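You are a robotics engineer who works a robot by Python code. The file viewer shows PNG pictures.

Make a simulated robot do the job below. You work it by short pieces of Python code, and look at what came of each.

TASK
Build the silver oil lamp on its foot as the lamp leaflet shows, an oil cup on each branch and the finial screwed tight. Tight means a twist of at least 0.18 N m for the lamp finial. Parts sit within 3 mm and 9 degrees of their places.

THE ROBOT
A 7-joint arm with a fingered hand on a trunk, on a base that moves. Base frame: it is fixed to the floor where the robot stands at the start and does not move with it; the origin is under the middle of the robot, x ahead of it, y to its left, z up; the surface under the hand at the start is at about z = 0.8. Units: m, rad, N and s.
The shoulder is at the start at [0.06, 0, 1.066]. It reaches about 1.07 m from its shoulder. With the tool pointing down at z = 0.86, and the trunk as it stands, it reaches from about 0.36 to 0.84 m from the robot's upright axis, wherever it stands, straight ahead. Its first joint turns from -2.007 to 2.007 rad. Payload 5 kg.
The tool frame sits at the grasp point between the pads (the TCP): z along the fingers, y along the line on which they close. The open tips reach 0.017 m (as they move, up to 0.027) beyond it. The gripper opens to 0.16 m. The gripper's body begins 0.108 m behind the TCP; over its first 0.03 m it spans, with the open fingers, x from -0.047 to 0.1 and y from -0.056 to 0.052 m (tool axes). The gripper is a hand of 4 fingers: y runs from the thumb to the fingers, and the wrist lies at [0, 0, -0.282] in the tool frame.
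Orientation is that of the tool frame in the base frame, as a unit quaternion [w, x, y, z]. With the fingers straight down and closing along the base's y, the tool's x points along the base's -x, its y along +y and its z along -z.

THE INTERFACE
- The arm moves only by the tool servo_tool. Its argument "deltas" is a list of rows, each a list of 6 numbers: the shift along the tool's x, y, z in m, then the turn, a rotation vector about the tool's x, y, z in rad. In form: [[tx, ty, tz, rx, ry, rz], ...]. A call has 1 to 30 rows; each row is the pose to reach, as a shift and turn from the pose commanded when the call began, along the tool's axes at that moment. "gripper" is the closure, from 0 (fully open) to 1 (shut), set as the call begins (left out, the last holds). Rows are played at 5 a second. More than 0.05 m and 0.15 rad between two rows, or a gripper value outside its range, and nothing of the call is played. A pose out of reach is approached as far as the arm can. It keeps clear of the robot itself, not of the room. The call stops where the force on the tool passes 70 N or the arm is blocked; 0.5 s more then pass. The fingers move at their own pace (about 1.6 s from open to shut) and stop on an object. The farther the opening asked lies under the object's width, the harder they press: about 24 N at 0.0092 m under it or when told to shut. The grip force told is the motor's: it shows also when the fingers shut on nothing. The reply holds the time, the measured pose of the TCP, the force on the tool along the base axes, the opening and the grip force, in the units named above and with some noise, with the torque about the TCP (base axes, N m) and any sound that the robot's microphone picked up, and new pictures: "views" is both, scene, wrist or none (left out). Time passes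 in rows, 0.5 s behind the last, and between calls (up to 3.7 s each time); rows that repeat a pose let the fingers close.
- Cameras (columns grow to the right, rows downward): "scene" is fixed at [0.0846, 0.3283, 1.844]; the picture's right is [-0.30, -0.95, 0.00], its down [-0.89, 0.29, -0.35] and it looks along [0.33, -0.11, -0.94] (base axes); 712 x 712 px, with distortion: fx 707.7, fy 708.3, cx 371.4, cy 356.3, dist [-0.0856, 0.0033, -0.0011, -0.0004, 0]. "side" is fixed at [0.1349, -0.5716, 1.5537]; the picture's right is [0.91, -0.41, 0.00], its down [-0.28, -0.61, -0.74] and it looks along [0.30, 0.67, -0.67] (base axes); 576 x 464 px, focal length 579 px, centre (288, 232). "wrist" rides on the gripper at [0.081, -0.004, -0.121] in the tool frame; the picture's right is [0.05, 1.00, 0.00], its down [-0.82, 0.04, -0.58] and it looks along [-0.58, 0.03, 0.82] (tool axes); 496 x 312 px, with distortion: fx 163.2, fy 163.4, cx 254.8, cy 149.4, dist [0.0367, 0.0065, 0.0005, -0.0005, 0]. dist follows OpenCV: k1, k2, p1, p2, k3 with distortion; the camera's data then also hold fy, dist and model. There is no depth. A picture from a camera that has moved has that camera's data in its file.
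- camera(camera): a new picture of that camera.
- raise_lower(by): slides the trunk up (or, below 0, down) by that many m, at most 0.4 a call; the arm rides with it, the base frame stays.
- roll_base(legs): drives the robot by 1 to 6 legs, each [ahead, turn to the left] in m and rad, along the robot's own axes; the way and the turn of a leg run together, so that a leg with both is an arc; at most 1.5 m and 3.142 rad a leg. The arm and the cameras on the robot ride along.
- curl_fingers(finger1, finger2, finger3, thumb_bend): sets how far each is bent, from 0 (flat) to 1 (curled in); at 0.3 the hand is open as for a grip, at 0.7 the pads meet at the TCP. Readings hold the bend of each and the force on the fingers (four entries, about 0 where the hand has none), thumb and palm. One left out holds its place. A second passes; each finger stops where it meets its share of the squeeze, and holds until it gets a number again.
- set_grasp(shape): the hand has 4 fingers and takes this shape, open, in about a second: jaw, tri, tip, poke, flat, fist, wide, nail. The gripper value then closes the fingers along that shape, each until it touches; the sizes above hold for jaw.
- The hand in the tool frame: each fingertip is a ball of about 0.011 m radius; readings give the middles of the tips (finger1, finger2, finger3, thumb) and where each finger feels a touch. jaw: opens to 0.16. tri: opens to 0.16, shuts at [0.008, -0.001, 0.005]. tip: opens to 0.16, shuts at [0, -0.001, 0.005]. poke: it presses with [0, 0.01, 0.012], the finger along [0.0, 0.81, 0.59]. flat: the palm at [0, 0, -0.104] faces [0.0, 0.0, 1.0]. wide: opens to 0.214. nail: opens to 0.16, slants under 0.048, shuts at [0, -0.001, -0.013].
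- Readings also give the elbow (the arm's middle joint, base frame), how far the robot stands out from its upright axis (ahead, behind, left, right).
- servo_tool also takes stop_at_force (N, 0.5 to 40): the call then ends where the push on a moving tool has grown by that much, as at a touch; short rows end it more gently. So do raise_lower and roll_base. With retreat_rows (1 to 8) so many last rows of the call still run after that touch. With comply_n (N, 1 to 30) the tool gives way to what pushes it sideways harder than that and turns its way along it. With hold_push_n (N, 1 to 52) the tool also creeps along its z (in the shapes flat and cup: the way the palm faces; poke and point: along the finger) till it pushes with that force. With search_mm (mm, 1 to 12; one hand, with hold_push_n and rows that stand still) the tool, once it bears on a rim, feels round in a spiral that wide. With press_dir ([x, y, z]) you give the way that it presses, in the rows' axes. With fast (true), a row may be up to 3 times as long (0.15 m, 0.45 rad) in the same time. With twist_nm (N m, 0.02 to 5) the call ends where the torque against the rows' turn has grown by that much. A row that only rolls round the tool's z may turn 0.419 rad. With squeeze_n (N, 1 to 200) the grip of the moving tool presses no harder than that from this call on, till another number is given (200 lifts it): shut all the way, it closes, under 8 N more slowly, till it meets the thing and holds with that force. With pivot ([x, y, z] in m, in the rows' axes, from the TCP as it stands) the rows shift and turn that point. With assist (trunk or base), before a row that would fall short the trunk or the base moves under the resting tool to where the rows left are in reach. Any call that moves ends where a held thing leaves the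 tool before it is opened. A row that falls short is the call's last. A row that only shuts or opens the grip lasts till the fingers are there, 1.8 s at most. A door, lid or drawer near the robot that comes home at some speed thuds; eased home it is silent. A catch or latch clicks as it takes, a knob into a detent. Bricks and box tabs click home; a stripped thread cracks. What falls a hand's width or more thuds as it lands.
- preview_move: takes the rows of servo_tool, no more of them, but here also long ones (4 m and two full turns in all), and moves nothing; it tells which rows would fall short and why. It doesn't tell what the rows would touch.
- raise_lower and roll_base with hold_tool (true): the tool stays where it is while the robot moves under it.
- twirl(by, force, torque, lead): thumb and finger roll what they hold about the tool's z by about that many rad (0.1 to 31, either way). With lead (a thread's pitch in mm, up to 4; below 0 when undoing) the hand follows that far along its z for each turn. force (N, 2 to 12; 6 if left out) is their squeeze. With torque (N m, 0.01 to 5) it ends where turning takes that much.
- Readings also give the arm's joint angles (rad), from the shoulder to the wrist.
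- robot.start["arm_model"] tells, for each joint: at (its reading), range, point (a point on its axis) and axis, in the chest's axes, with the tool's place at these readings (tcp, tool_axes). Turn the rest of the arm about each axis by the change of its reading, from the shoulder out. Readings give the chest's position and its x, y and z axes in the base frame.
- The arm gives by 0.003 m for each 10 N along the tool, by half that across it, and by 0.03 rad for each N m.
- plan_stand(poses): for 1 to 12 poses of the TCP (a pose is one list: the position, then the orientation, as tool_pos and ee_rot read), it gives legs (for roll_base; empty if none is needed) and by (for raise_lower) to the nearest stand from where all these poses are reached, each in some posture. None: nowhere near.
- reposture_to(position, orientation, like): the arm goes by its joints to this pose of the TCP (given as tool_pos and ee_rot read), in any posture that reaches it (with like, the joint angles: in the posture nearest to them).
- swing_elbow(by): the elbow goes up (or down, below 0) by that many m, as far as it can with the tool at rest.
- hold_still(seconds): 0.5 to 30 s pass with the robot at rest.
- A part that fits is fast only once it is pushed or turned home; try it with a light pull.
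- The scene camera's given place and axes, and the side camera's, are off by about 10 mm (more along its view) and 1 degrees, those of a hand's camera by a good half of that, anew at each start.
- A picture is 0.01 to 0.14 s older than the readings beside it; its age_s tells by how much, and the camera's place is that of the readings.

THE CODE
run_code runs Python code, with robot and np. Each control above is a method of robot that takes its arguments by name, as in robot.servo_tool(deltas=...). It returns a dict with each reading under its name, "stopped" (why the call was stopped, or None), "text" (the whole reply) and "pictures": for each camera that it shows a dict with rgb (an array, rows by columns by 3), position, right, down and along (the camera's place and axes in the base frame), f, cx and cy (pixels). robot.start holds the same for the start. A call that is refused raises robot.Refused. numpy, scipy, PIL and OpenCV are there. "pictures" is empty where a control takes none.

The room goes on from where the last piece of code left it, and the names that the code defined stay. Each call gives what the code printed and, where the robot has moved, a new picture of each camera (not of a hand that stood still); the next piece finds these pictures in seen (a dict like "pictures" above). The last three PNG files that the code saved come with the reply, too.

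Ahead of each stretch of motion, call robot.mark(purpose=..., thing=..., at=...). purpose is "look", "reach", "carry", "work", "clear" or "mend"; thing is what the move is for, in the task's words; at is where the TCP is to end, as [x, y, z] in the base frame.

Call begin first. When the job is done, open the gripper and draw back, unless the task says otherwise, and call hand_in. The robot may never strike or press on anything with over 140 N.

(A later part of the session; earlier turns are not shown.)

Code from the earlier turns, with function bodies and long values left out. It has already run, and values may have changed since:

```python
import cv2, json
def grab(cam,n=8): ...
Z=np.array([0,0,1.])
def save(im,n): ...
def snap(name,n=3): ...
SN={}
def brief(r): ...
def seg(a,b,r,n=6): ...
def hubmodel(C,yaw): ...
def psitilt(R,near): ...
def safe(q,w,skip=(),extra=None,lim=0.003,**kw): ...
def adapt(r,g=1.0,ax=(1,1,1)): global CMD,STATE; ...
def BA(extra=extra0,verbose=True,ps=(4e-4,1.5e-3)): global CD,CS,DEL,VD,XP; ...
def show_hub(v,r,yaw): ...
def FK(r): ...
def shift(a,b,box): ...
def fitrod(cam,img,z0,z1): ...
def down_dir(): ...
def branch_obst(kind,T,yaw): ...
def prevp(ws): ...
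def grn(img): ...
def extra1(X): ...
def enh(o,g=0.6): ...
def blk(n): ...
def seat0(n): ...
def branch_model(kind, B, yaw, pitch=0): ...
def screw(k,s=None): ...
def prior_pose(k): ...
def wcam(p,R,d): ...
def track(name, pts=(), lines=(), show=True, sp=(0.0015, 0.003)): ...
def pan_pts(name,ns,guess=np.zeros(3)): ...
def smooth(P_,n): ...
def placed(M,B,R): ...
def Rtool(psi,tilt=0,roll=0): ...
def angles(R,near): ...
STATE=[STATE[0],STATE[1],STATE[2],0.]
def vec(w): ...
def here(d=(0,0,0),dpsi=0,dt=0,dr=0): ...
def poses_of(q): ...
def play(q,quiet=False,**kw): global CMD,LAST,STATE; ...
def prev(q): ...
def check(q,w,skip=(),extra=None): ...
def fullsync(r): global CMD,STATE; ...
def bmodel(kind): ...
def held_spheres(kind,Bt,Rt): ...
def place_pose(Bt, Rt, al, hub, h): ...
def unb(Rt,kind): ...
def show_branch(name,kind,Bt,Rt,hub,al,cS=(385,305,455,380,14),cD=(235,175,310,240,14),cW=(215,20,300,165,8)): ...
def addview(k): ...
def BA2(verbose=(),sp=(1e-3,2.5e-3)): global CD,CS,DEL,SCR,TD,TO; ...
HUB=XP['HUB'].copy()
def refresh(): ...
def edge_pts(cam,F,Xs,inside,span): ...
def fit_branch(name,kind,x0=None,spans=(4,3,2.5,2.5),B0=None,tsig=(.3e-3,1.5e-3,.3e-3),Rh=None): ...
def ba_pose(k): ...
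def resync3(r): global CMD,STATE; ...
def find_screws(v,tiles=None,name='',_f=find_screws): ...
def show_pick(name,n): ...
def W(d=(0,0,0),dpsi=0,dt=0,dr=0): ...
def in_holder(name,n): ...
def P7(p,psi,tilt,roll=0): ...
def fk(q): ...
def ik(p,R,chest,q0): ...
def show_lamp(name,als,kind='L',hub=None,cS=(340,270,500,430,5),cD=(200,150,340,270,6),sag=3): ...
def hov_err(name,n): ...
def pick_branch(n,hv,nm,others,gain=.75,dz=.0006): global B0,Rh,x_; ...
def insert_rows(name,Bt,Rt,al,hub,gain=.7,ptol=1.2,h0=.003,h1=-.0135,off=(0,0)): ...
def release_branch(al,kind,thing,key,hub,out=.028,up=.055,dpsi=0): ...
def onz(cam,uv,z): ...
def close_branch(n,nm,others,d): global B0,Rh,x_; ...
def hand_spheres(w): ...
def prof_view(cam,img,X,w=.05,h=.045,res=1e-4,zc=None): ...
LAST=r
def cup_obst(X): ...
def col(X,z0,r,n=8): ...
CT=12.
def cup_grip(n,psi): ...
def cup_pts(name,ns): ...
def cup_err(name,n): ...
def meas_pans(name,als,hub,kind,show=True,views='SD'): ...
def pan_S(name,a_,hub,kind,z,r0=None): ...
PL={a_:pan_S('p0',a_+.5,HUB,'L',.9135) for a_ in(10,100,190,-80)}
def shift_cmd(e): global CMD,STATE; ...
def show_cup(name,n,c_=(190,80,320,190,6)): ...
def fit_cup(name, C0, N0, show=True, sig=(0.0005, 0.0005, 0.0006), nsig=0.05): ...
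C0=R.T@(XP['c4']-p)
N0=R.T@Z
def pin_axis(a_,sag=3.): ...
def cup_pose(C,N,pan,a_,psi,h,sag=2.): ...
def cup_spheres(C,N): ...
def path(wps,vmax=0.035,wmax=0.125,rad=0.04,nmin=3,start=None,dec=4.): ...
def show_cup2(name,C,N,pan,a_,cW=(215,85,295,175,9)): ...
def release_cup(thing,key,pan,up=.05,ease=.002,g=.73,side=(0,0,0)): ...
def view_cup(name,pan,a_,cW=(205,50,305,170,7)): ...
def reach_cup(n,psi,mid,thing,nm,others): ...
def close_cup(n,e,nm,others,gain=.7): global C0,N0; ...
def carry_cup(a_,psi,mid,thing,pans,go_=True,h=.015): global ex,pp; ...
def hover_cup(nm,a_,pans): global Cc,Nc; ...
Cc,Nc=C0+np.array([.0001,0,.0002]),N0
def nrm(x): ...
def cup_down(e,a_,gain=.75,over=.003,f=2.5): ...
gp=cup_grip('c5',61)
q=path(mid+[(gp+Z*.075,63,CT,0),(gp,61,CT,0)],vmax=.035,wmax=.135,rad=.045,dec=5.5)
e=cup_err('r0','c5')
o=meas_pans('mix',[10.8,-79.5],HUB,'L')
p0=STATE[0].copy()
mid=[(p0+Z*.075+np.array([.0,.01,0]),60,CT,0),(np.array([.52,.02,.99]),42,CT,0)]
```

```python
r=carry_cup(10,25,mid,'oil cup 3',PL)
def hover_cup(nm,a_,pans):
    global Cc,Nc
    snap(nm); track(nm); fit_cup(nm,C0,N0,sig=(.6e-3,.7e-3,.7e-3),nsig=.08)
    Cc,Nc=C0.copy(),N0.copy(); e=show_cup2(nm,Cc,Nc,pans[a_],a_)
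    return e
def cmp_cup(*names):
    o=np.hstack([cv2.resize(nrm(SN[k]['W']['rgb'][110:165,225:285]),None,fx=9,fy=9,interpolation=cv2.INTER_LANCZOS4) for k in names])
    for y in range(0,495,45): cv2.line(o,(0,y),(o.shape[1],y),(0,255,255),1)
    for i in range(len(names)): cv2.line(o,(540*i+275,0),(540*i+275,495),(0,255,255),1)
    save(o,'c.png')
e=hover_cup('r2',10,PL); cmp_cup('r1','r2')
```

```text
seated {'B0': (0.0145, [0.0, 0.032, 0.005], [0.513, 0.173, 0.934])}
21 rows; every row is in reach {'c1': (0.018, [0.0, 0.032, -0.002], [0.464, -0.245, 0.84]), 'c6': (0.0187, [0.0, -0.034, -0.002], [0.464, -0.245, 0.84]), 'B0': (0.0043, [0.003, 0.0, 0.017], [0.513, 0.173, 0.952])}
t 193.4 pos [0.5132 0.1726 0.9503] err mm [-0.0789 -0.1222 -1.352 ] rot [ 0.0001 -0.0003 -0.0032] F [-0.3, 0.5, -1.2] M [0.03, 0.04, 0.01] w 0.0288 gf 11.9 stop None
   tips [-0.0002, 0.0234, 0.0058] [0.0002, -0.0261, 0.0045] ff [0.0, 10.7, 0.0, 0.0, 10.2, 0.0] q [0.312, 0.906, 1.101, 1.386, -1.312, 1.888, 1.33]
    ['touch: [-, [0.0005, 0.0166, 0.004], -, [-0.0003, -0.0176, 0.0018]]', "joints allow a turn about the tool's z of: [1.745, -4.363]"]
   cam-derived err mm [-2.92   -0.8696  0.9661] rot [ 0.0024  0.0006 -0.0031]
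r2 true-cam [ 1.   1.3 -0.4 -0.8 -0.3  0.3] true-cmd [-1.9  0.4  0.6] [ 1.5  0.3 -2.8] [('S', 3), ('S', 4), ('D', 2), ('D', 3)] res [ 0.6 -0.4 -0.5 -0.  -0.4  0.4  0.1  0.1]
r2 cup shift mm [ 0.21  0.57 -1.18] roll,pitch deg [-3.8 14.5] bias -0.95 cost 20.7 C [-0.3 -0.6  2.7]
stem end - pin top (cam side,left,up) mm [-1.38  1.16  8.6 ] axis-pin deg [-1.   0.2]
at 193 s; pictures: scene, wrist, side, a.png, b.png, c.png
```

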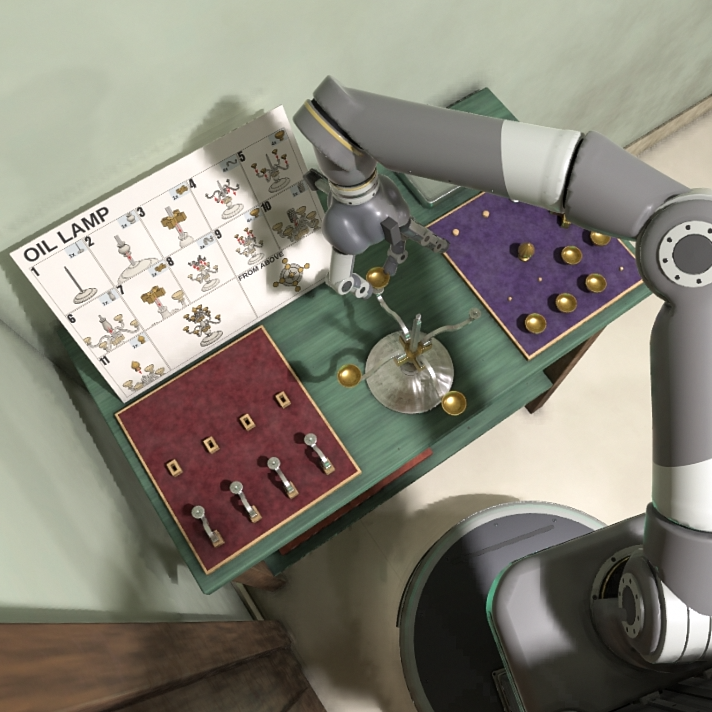

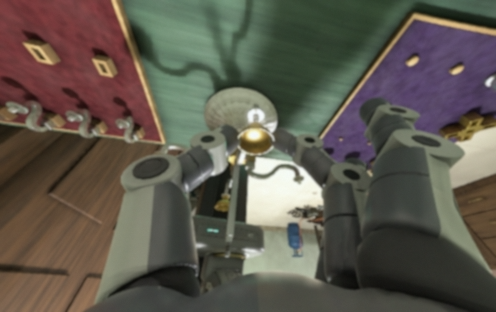

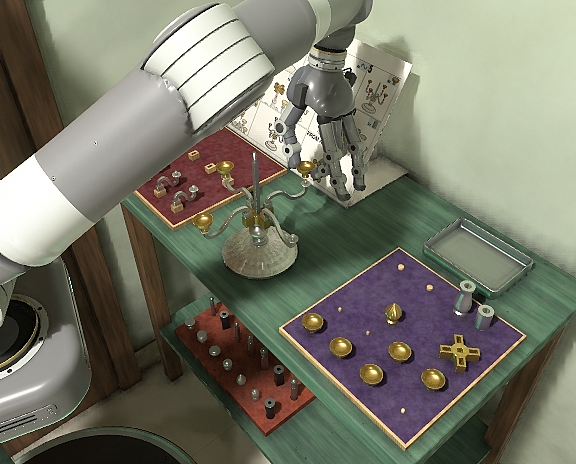

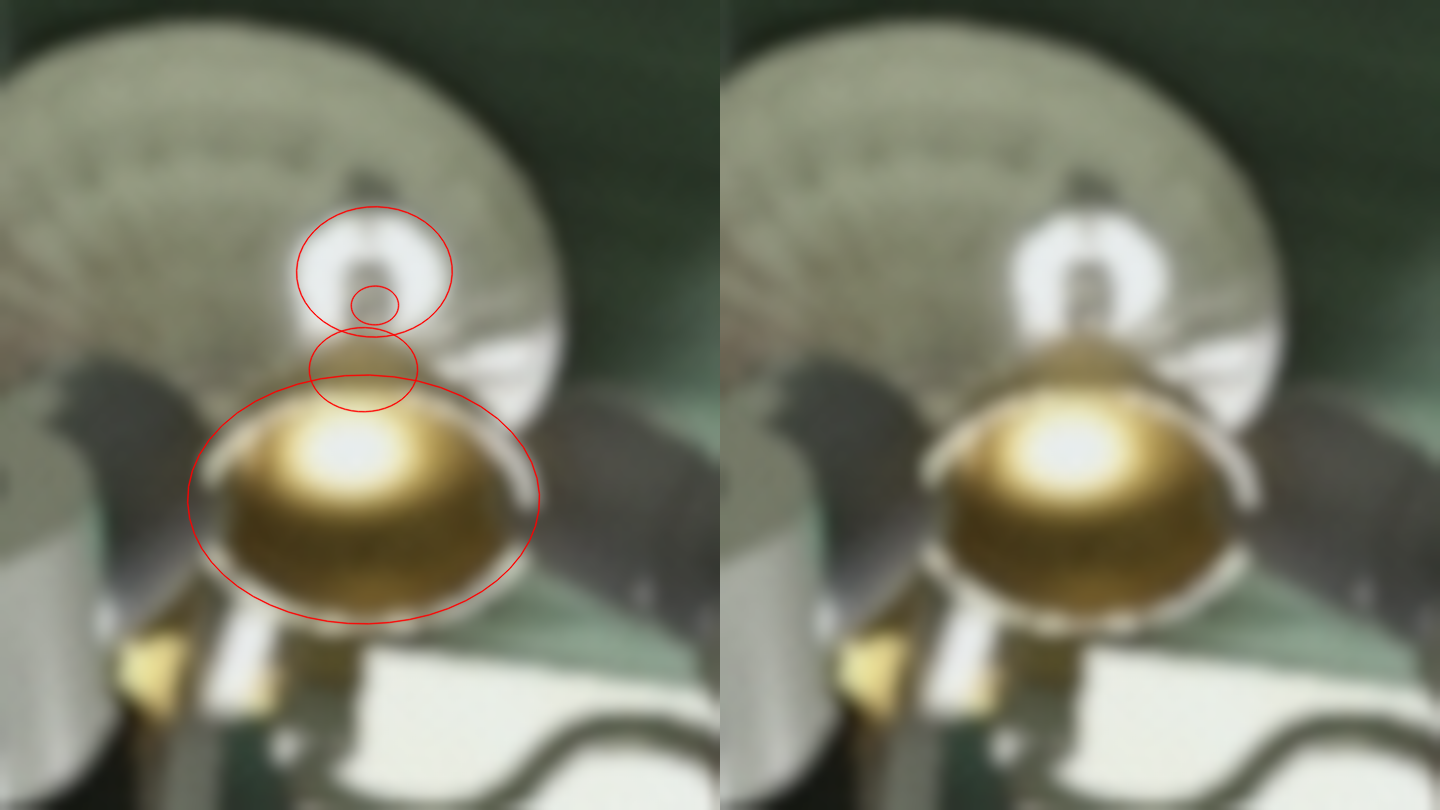

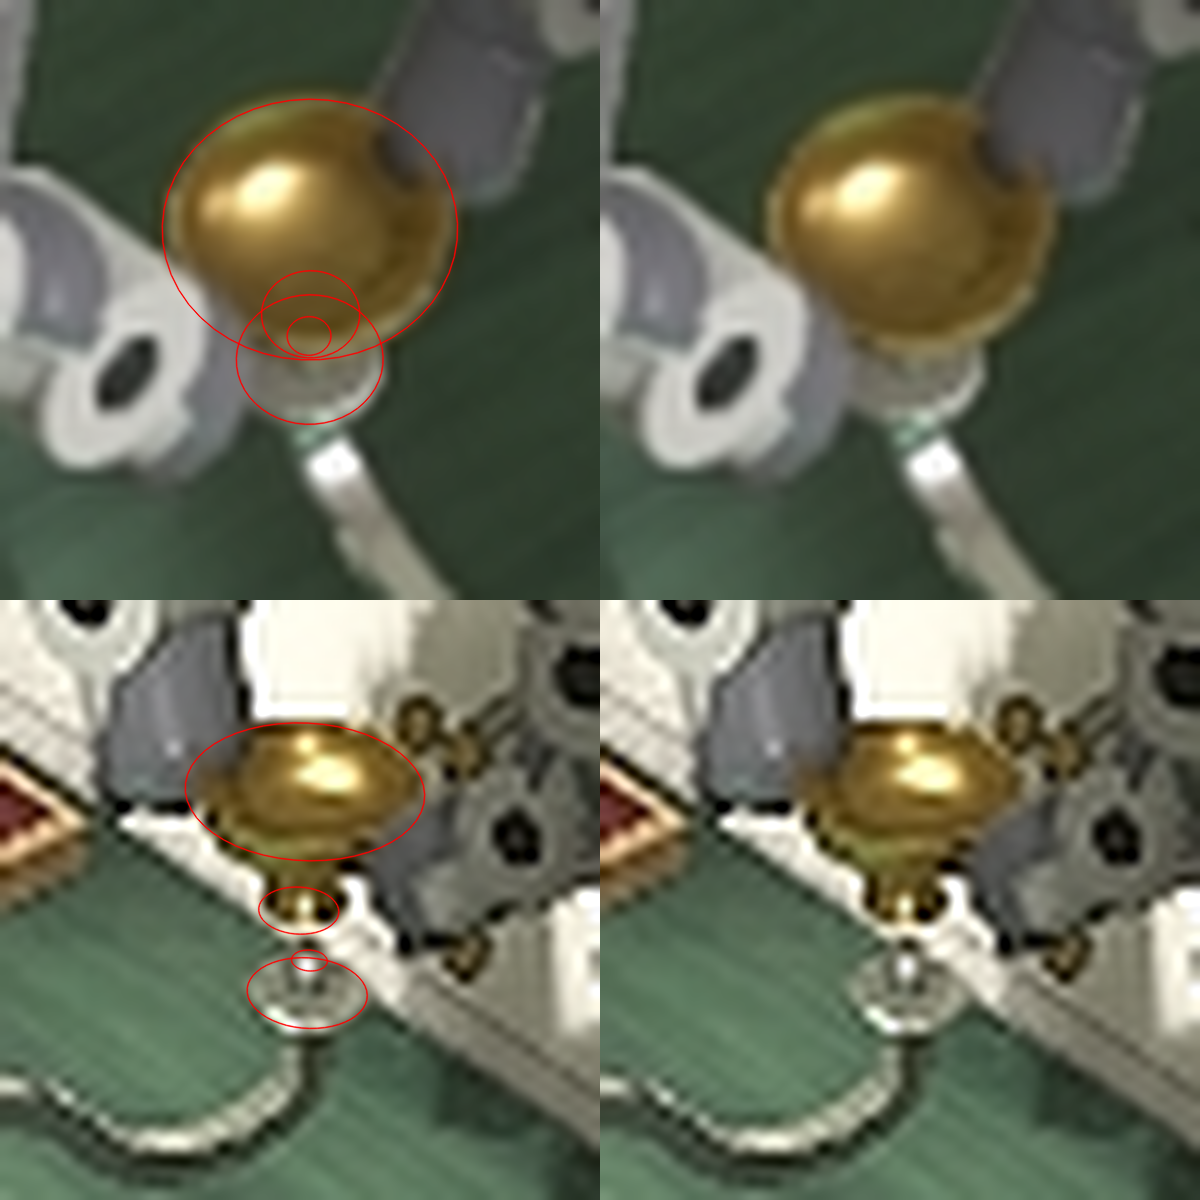

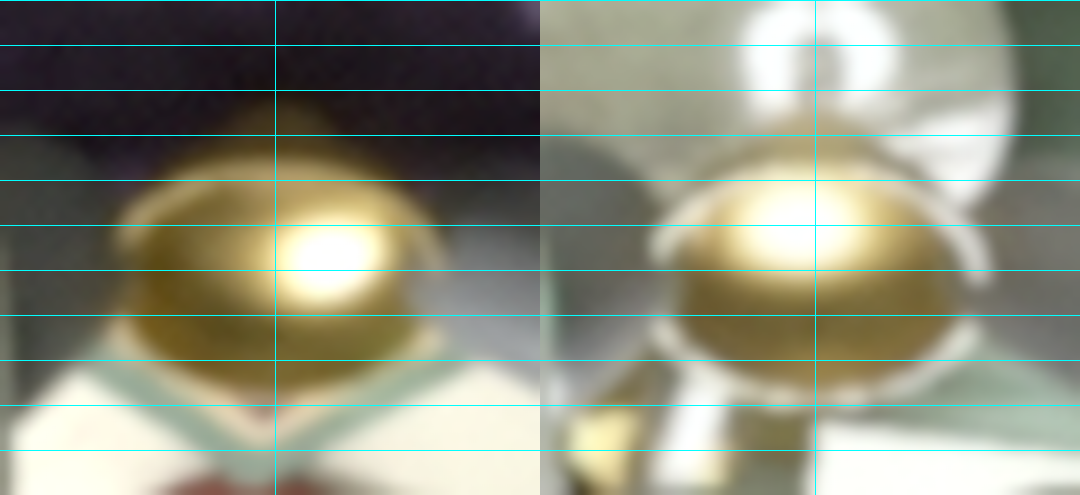

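```python
r=cup_down(e,10,gain=.55,over=.0035)
v=snap('r3'); track('r3'); e=show_cup2('r3',Cc,Nc,PL[10],10)
```

```text
t 195.1 pos [0.5132 0.1723 0.9311] err mm [-0.2987 -0.033  -1.5171] rot [ 0.0001 -0.0003 -0.0032] F [1.2, 0.2, 1.6] M [0.01, -0.02, 0.0] w 0.0292 gf 11.7 stop None
   tips [0.0003, 0.0238, 0.0053] [0.0001, -0.0256, 0.0019] ff [0.1, 10.8, 0.0, 0.0, 10.5, 0.0] q [0.307, 0.929, 1.089, 1.4, -1.311, 1.847, 1.358]
    ['touch: [-, [-0.0003, 0.0165, 0.0053], -, [0.0001, -0.0159, 0.0013]]', "joints allow a turn about the tool's z of: [1.745, -4.363]"]
   cam-derived err mm [0.0628 0.926  0.0503] rot [ 0.0026 -0.0018 -0.006 ]
r3 true-cam [ 0.1  0.3 -0.4 -0.5 -0.1  0. ] true-cmd [ 0.2  1.2 -0.4] [ 2.1 -1.9 -5.9] [('S', 3), ('S', 4), ('D', 2), ('D', 3)] res [ 0.1 -0.   0.   0.3  0.2  0.7  0.1 -0.9]
stem end - pin top (cam side,left,up) mm [  0.91   0.6  -11.41] axis-pin deg [-1.1  0.2]
at 195 s; pictures: scene, wrist, side, a.png, b.png
```

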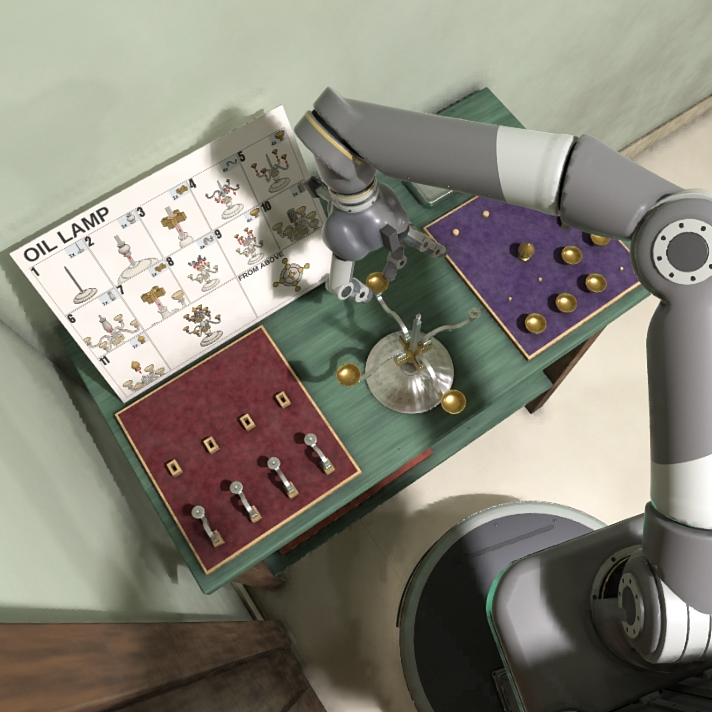

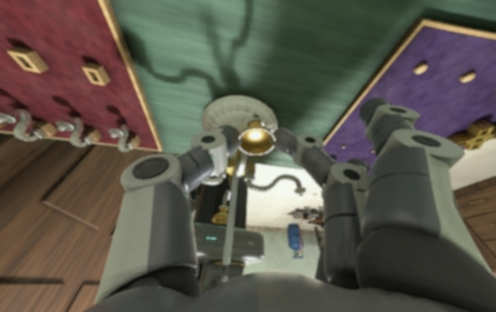

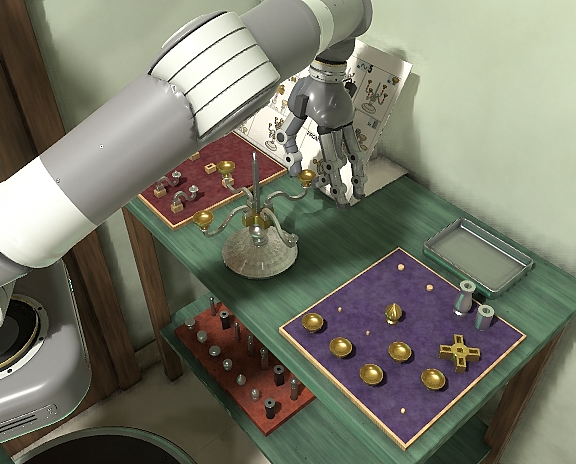

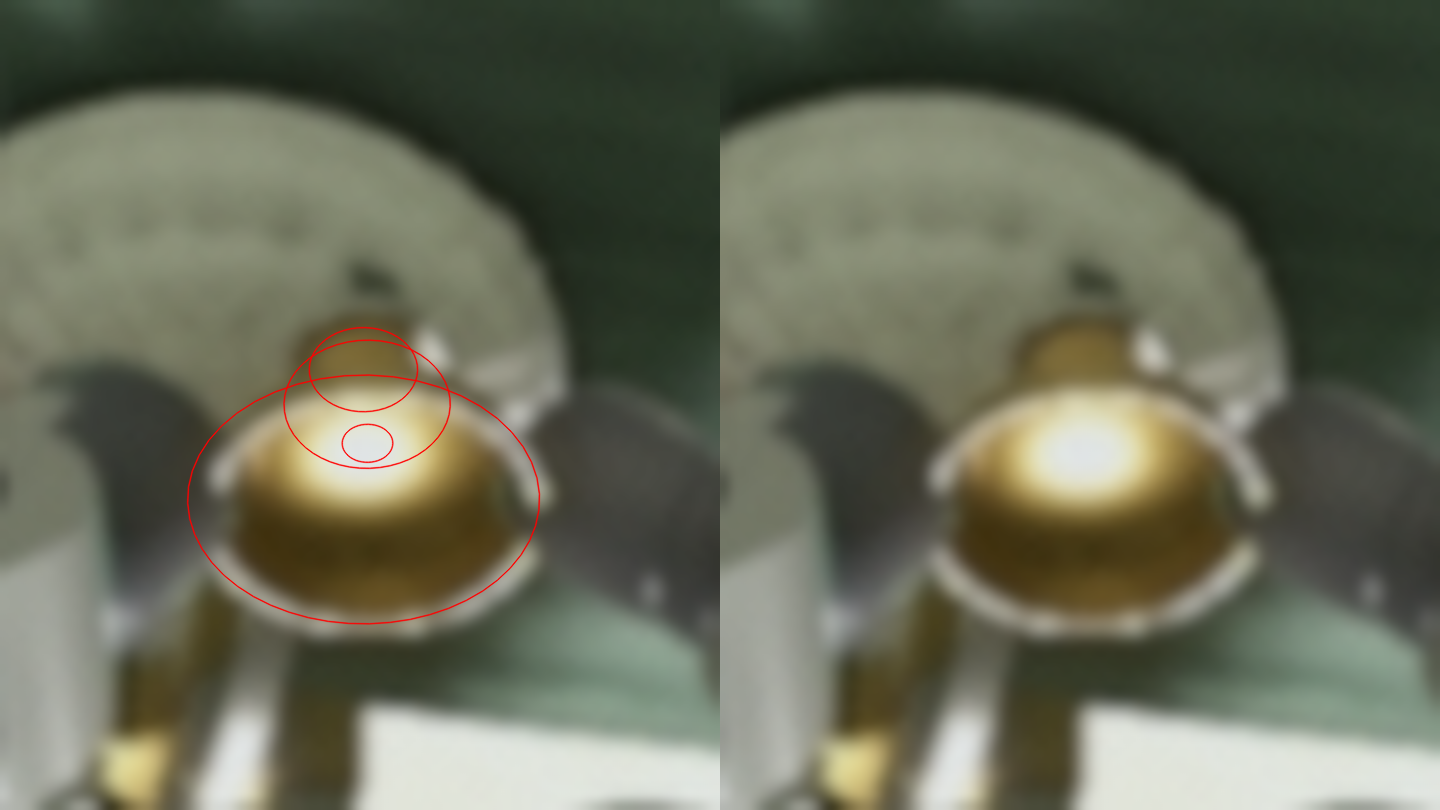

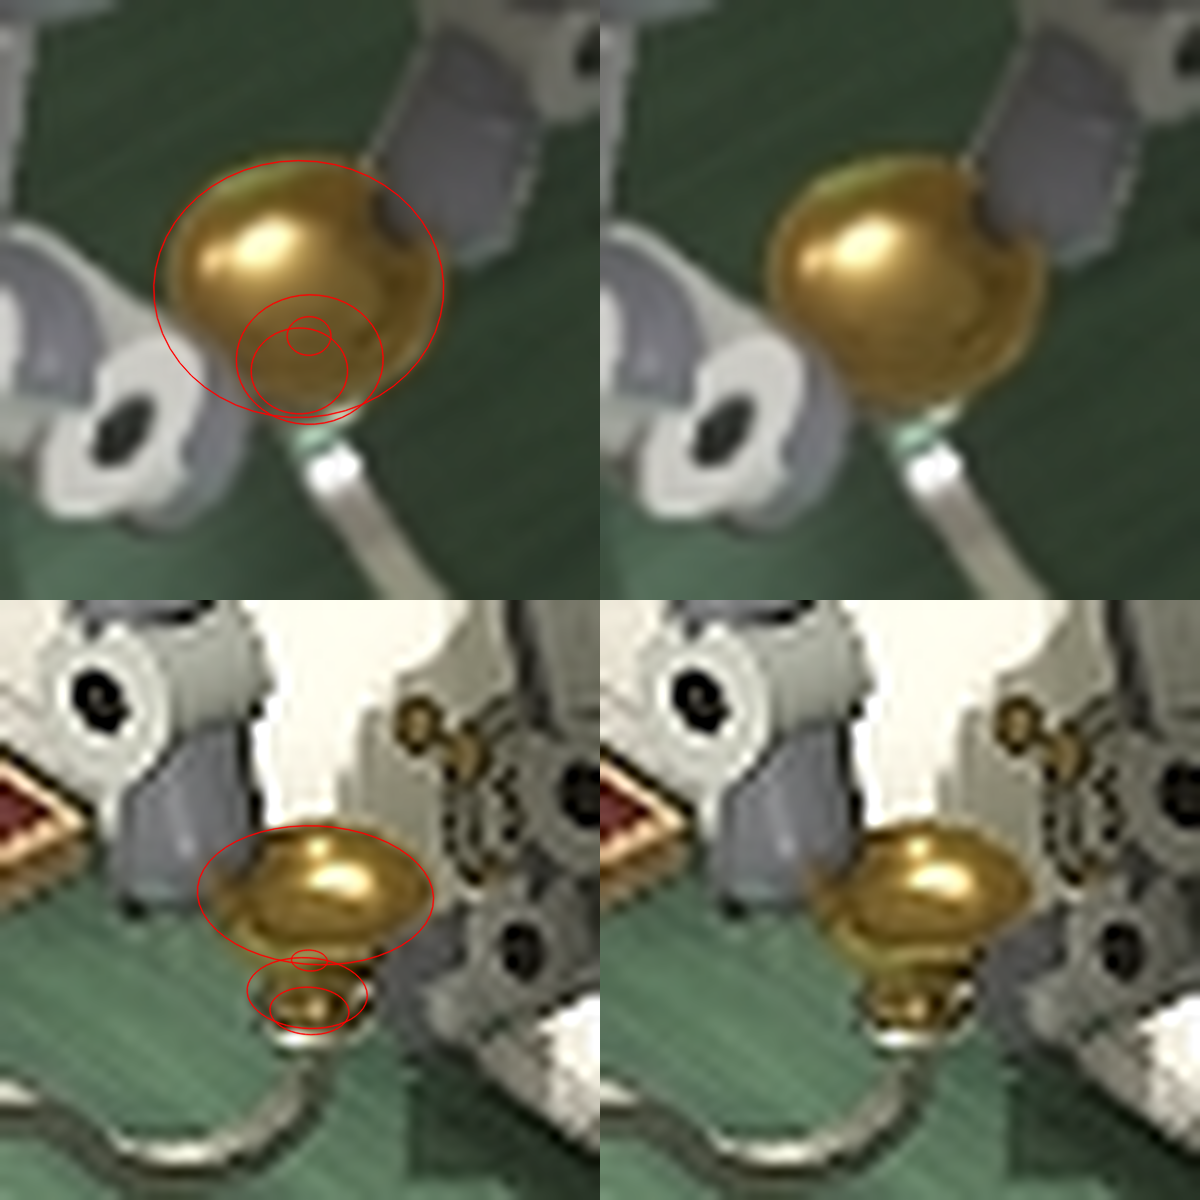

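```python
r=release_cup('oil cup 3','K0',PL[10],ease=.002,up=.045)
v=snap('r4'); track('r4'); view_cup('r4',PL[10],10)
import shutil; shutil.copy('b.png','c.png')
mid=[(np.array([.52,.03,.985]),38,CT,0)]
e=reach_cup('c1',61,mid,'oil cup 4','s0',['c2'])
```

```text
6 rows; every row is in reach {'B0': (0.0154, [0.0, 0.032, 0.005], [0.513, 0.172, 0.935])}
t 196.7 pos [0.5126 0.1734 0.9791] err mm [-0.8987  1.067   1.4829] rot [ 0.0001 -0.0003 -0.0032] F [-0.8, 0.2, 1.0] M [0.01, 0.03, 0.0] w 0.0446 gf 0.1 stop None
   tips [-0.0005, 0.0327, 0.006] [0.0002, -0.0338, 0.0042] ff [0.0, 0.0, 0.1, 0.1, 0.1, 0.1] q [0.304, 0.871, 1.101, 1.354, -1.307, 1.941, 1.285]
    ["joints allow a turn about the tool's z of: [1.745, -4.189]"]
   cam-derived err mm [-2.0196 -0.8298 -0.2928] rot [ 0.0016 -0.0018 -0.0033]
r4 true-cam [ 0.5  1.6  1.1 -1.  -0.3  0.7] true-cmd [-1.6  0.8  0.8] [ 0.6 -2.1 -2.6] [('S', 3), ('S', 4), ('D', 2), ('D', 3)] res [ 1.2 -0.4 -1.2 -0.5 -0.5  0.8 -0.4  0. ]
18 rows; every row is in reach {'c1': (0.0036, [0.0, 0.032, 0.005], [0.523, -0.228, 0.836]), 'hubB': (0.0118, [0.03, 0.09, -0.006], [0.523, -0.228, 0.835]), 'c2': (0.0163, [0.0, -0.039, -0.002], [0.523, -0.228, 0.835]), 'c6': (0.0153, [0.0, -0.048, -0.017], [0.523, -0.228, 0.835])}
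t 200.6 pos [ 0.5232 -0.2273  0.8333] err mm [-0.1624  0.6919 -1.3601] rot [ 0.0024  0.0033 -0.0046] F [0.2, 0.1, -0.3] M [-0.03, -0.03, -0.02] w 0.0448 gf 0.0 stop None
   tips [-0.0005, 0.0327, 0.006] [0.0002, -0.0338, 0.0042] ff [0.0, 0.0, 0.0, 0.0, 0.1, 0.0] q [0.955, 0.991, 1.023, 1.581, -1.508, 1.51, 0.426]
    ["joints allow a turn about the tool's z of: [2.618, -3.316]"]
   cam-derived err mm [-1.4097  0.8416 -1.4578] rot [ 0.0032  0.0055 -0.0048]
c1 [-2.1  0.2] 0.82 0.25
c2 [-1.8  0.3] 1.13 0.25
s0 true-cam [ 1.9 -0.2  0.  -0.9 -0.5  0.8] true-cmd [ 0.5  0.6 -1.4] [ 2.4  5.  -4. ] [('S', 5), ('D', 3), ('D', 4)] res [-0.3 -1.2 -0.3  0.5 -0.2  0.2  0.3 -0.3  0.1  0.1]
err [ 0.42  0.63 -1.41]
at 201 s; pictures: scene, wrist, side, b.png, c.png, a.png
```

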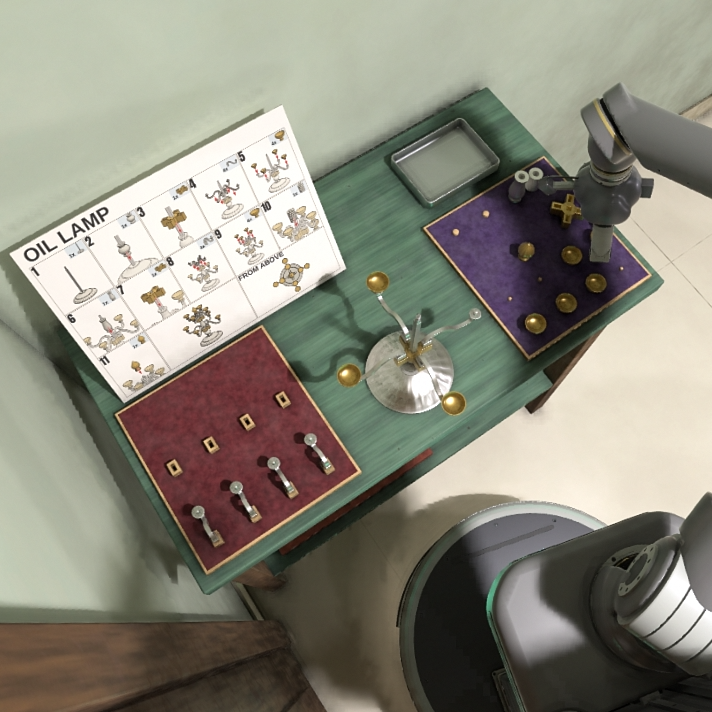

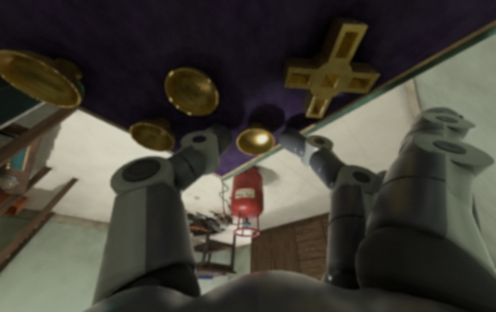

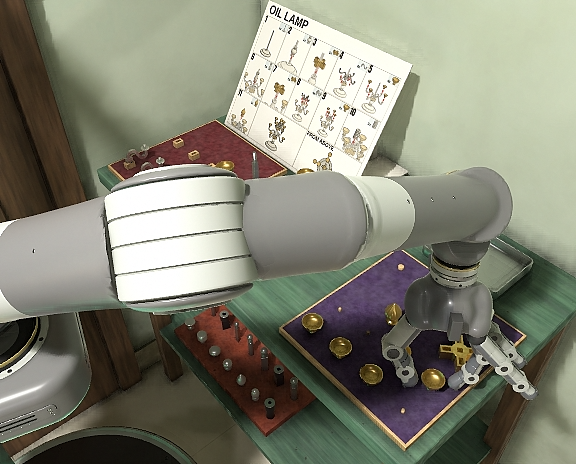

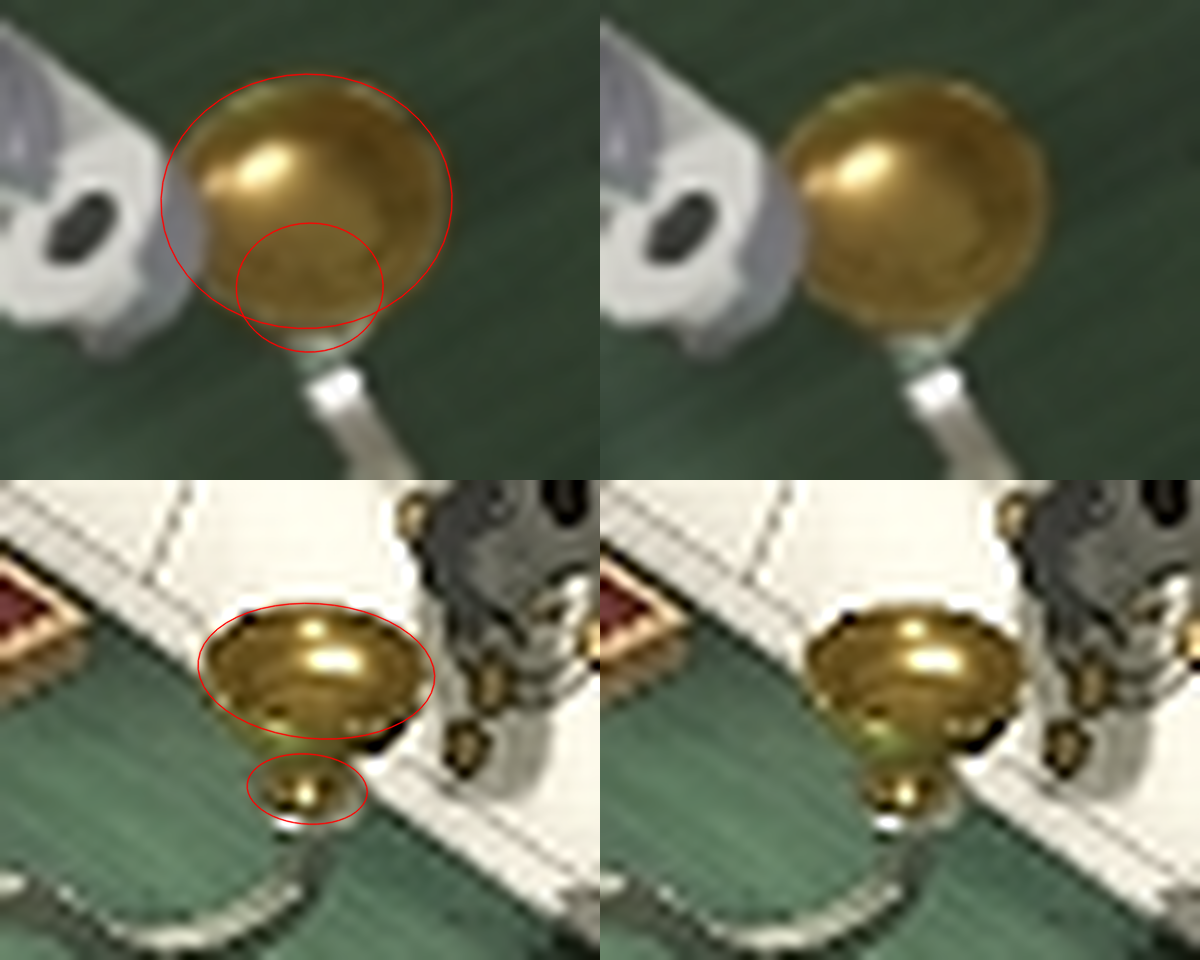

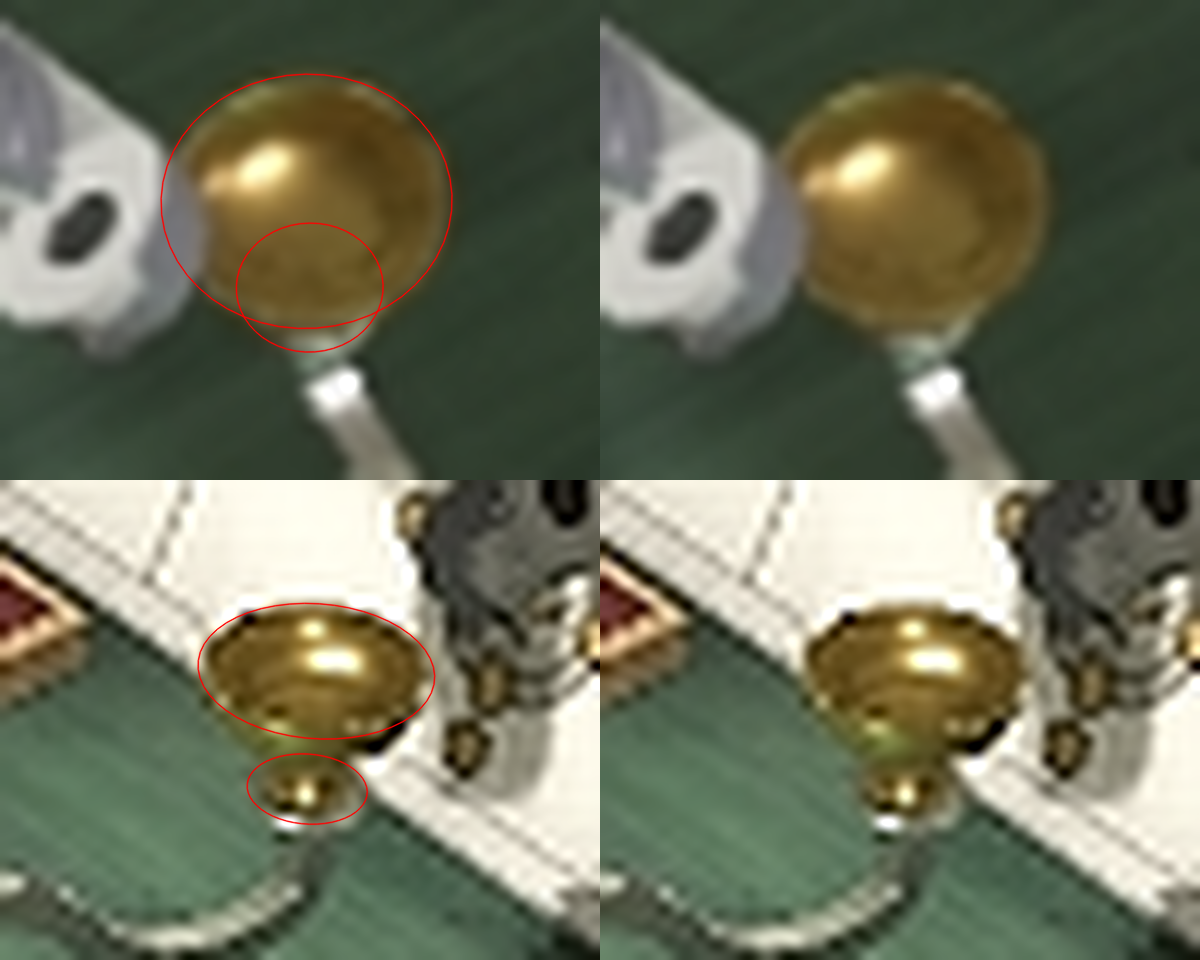

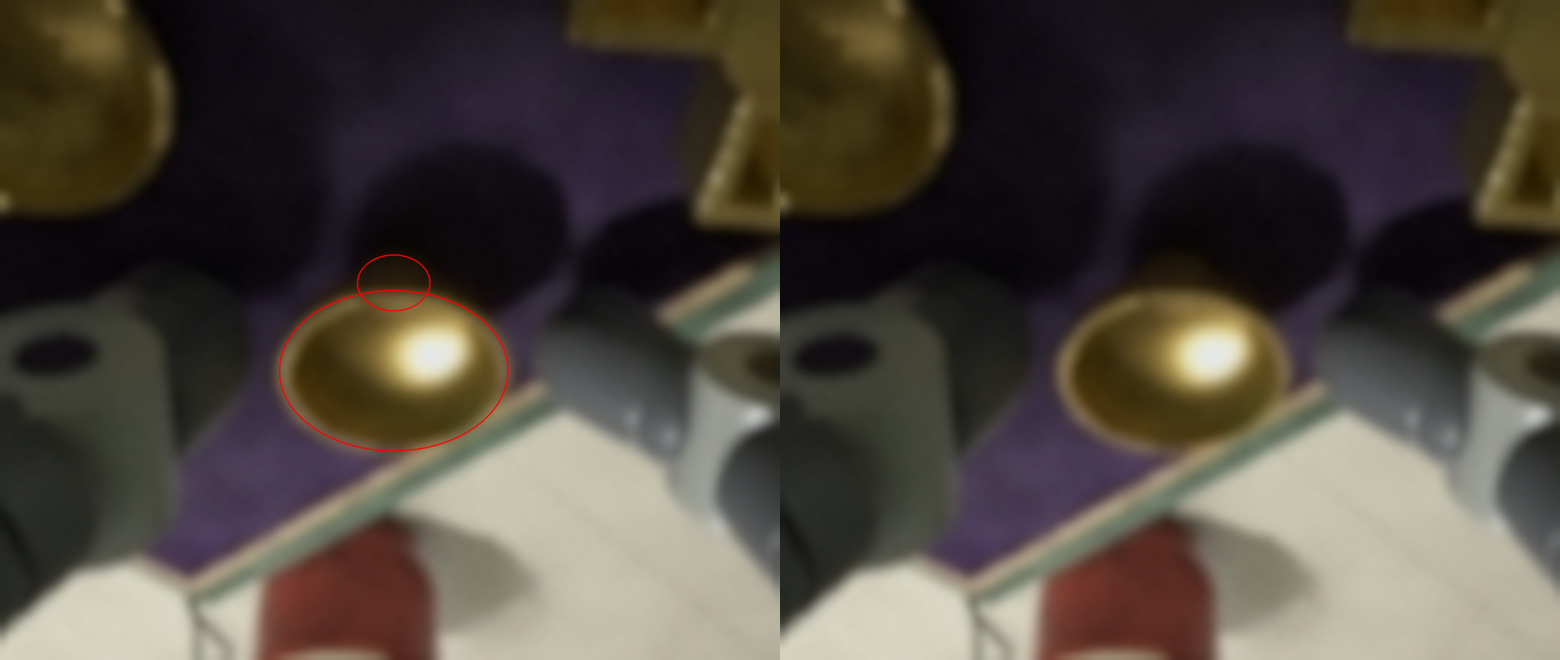

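```python
r=close_cup('c1',e,'s1',['c2'],gain=.8)
SN['mix']={'S':grab('scene',8),'D':SN['r4']['D']}
o=meas_pans('mix',[-79.3],HUB,'L',show=False)
PL[-80]=pan_S('mix',-79.3,HUB,'L',.9142)
p0=STATE[0].copy()
mid=[(p0+Z*.075+np.array([-.005,.01,0]),60,CT,0),(np.array([.45,-.04,.985]),52,CT,0)]
r=carry_cup(-80,48,mid,'oil cup 4',PL)
e=hover_cup('s2',-80,PL); cmp_cup('s1','s2')
```

```text
t 202.2 pos [ 0.5223 -0.2275  0.8354] err mm [-0.7225  0.9982 -0.3893] rot [ 0.0034  0.0016 -0.0045] F [-0.1, -0.9, 1.1] M [0.0, 0.02, 0.0] w 0.0297 gf 10.1 stop None
   tips [0.0004, 0.0238, 0.0057] [0.0, -0.0262, 0.0033] ff [0.1, 10.1, 0.1, 0.1, 10.2, 0.0] q [0.958, 0.986, 1.025, 1.585, -1.504, 1.51, 0.424]
    ['mean force: [-0.05, 0.06, 0.07]', 'touch: [-, [0.0009, 0.0171, 0.0041], -, [-0.0003, -0.0154, 0.001]]', "joints allow a turn about the tool's z of: [2.618, -3.316]"]
   cam-derived err mm [-2.2793 -0.1005 -0.1298] rot [ 0.0038  0.0057 -0.0046]
c2 [-2.3 -0.6] 1.14 0.23
s1 true-cam [ 1.4  0.3 -1.  -2.  -1.3 -0.1] true-cmd [-1.  -0.  -0.6] [ 1.8  4.4 -4.7] [('S', 4), ('S', 5), ('D', 3), ('D', 4)] res [-0.3 -1.3  0.2 -0.4 -0.1  0.1 -0.5  0.8  0.5 -0. ]
C0 [0.41 1.22 1.59]
s1 cup shift mm [-0.22 -0.98  0.78] roll,pitch deg [-1.9  0.4] bias 0.14 cost 12.1 C [0.  1.  0.9]
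-79.3 S [ 0.7 -1.4] -0.08 0.18 | -79.3 D [-0.1  0.5] 0.67 0.24 | [0.427  0.0491 0.9143] r 0.1047 az -79.6 [ 0.06  0.25  0.25 -0.14]
pan -79.3 [0.4274 0.049  0.9142] r 0.1049 az -79.3 -0.08 0.18
seated {'B3': (0.015, [0.0, -0.034, 0.005], [0.428, 0.048, 0.935])}
17 rows; every row is in reach {'c2': (0.0191, [0.0, -0.034, -0.002], [0.523, -0.228, 0.84]), 'hubB': (0.0142, [0.03, 0.09, -0.006], [0.523, -0.228, 0.84]), 'B3': (0.0048, [0.004, 0.0, 0.017], [0.428, 0.048, 0.953])}
t 206.1 pos [0.4265 0.0474 0.9523] err mm [-1.0898 -0.2706 -0.214 ] rot [0.0003 0.0037 0.0062] F [-0.3, 0.5, 0.1] M [-0.02, 0.0, 0.0] w 0.0282 gf 5.4 stop None
   tips [0.0004, 0.0238, 0.0057] [-0.0004, -0.027, 0.004] ff [0.0, 4.7, 0.1, 0.1, 4.8, 0.1] q [0.806, 0.714, 1.316, 1.874, -1.223, 1.637, 1.005]
    ['touch: [-, [0.0017, 0.0163, 0.0035], -, [-0.0002, -0.0175, 0.0026]]', "joints allow a turn about the tool's z of: [2.094, -4.014]"]
   cam-derived err mm [-1.3117 -0.5603 -0.9836] rot [0.0026 0.0048 0.0025]
s2 true-cam [ 0.6  0.5  1.2 -0.2  0.2 -0. ] true-cmd [-0.7 -0.   0.2] [2.4 5.  2.5] [('S', 4), ('D', 2), ('D', 3), ('D', 4)] res [-0.  -0.1  1.   0.5 -0.1 -0.5 -1.1  0.3]
s2 cup shift mm [ 0.07 -0.91 -0.2 ] roll,pitch deg [7.6 2.6] bias -1.10 cost 21.2 C [0.5 0.9 1.8]
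stem end - pin top (cam side,left,up) mm [-0.63  0.53  8.23] axis-pin deg [0.7 0.5]
at 206 s; pictures: scene, wrist, side, a.png, b.png, c.png
```

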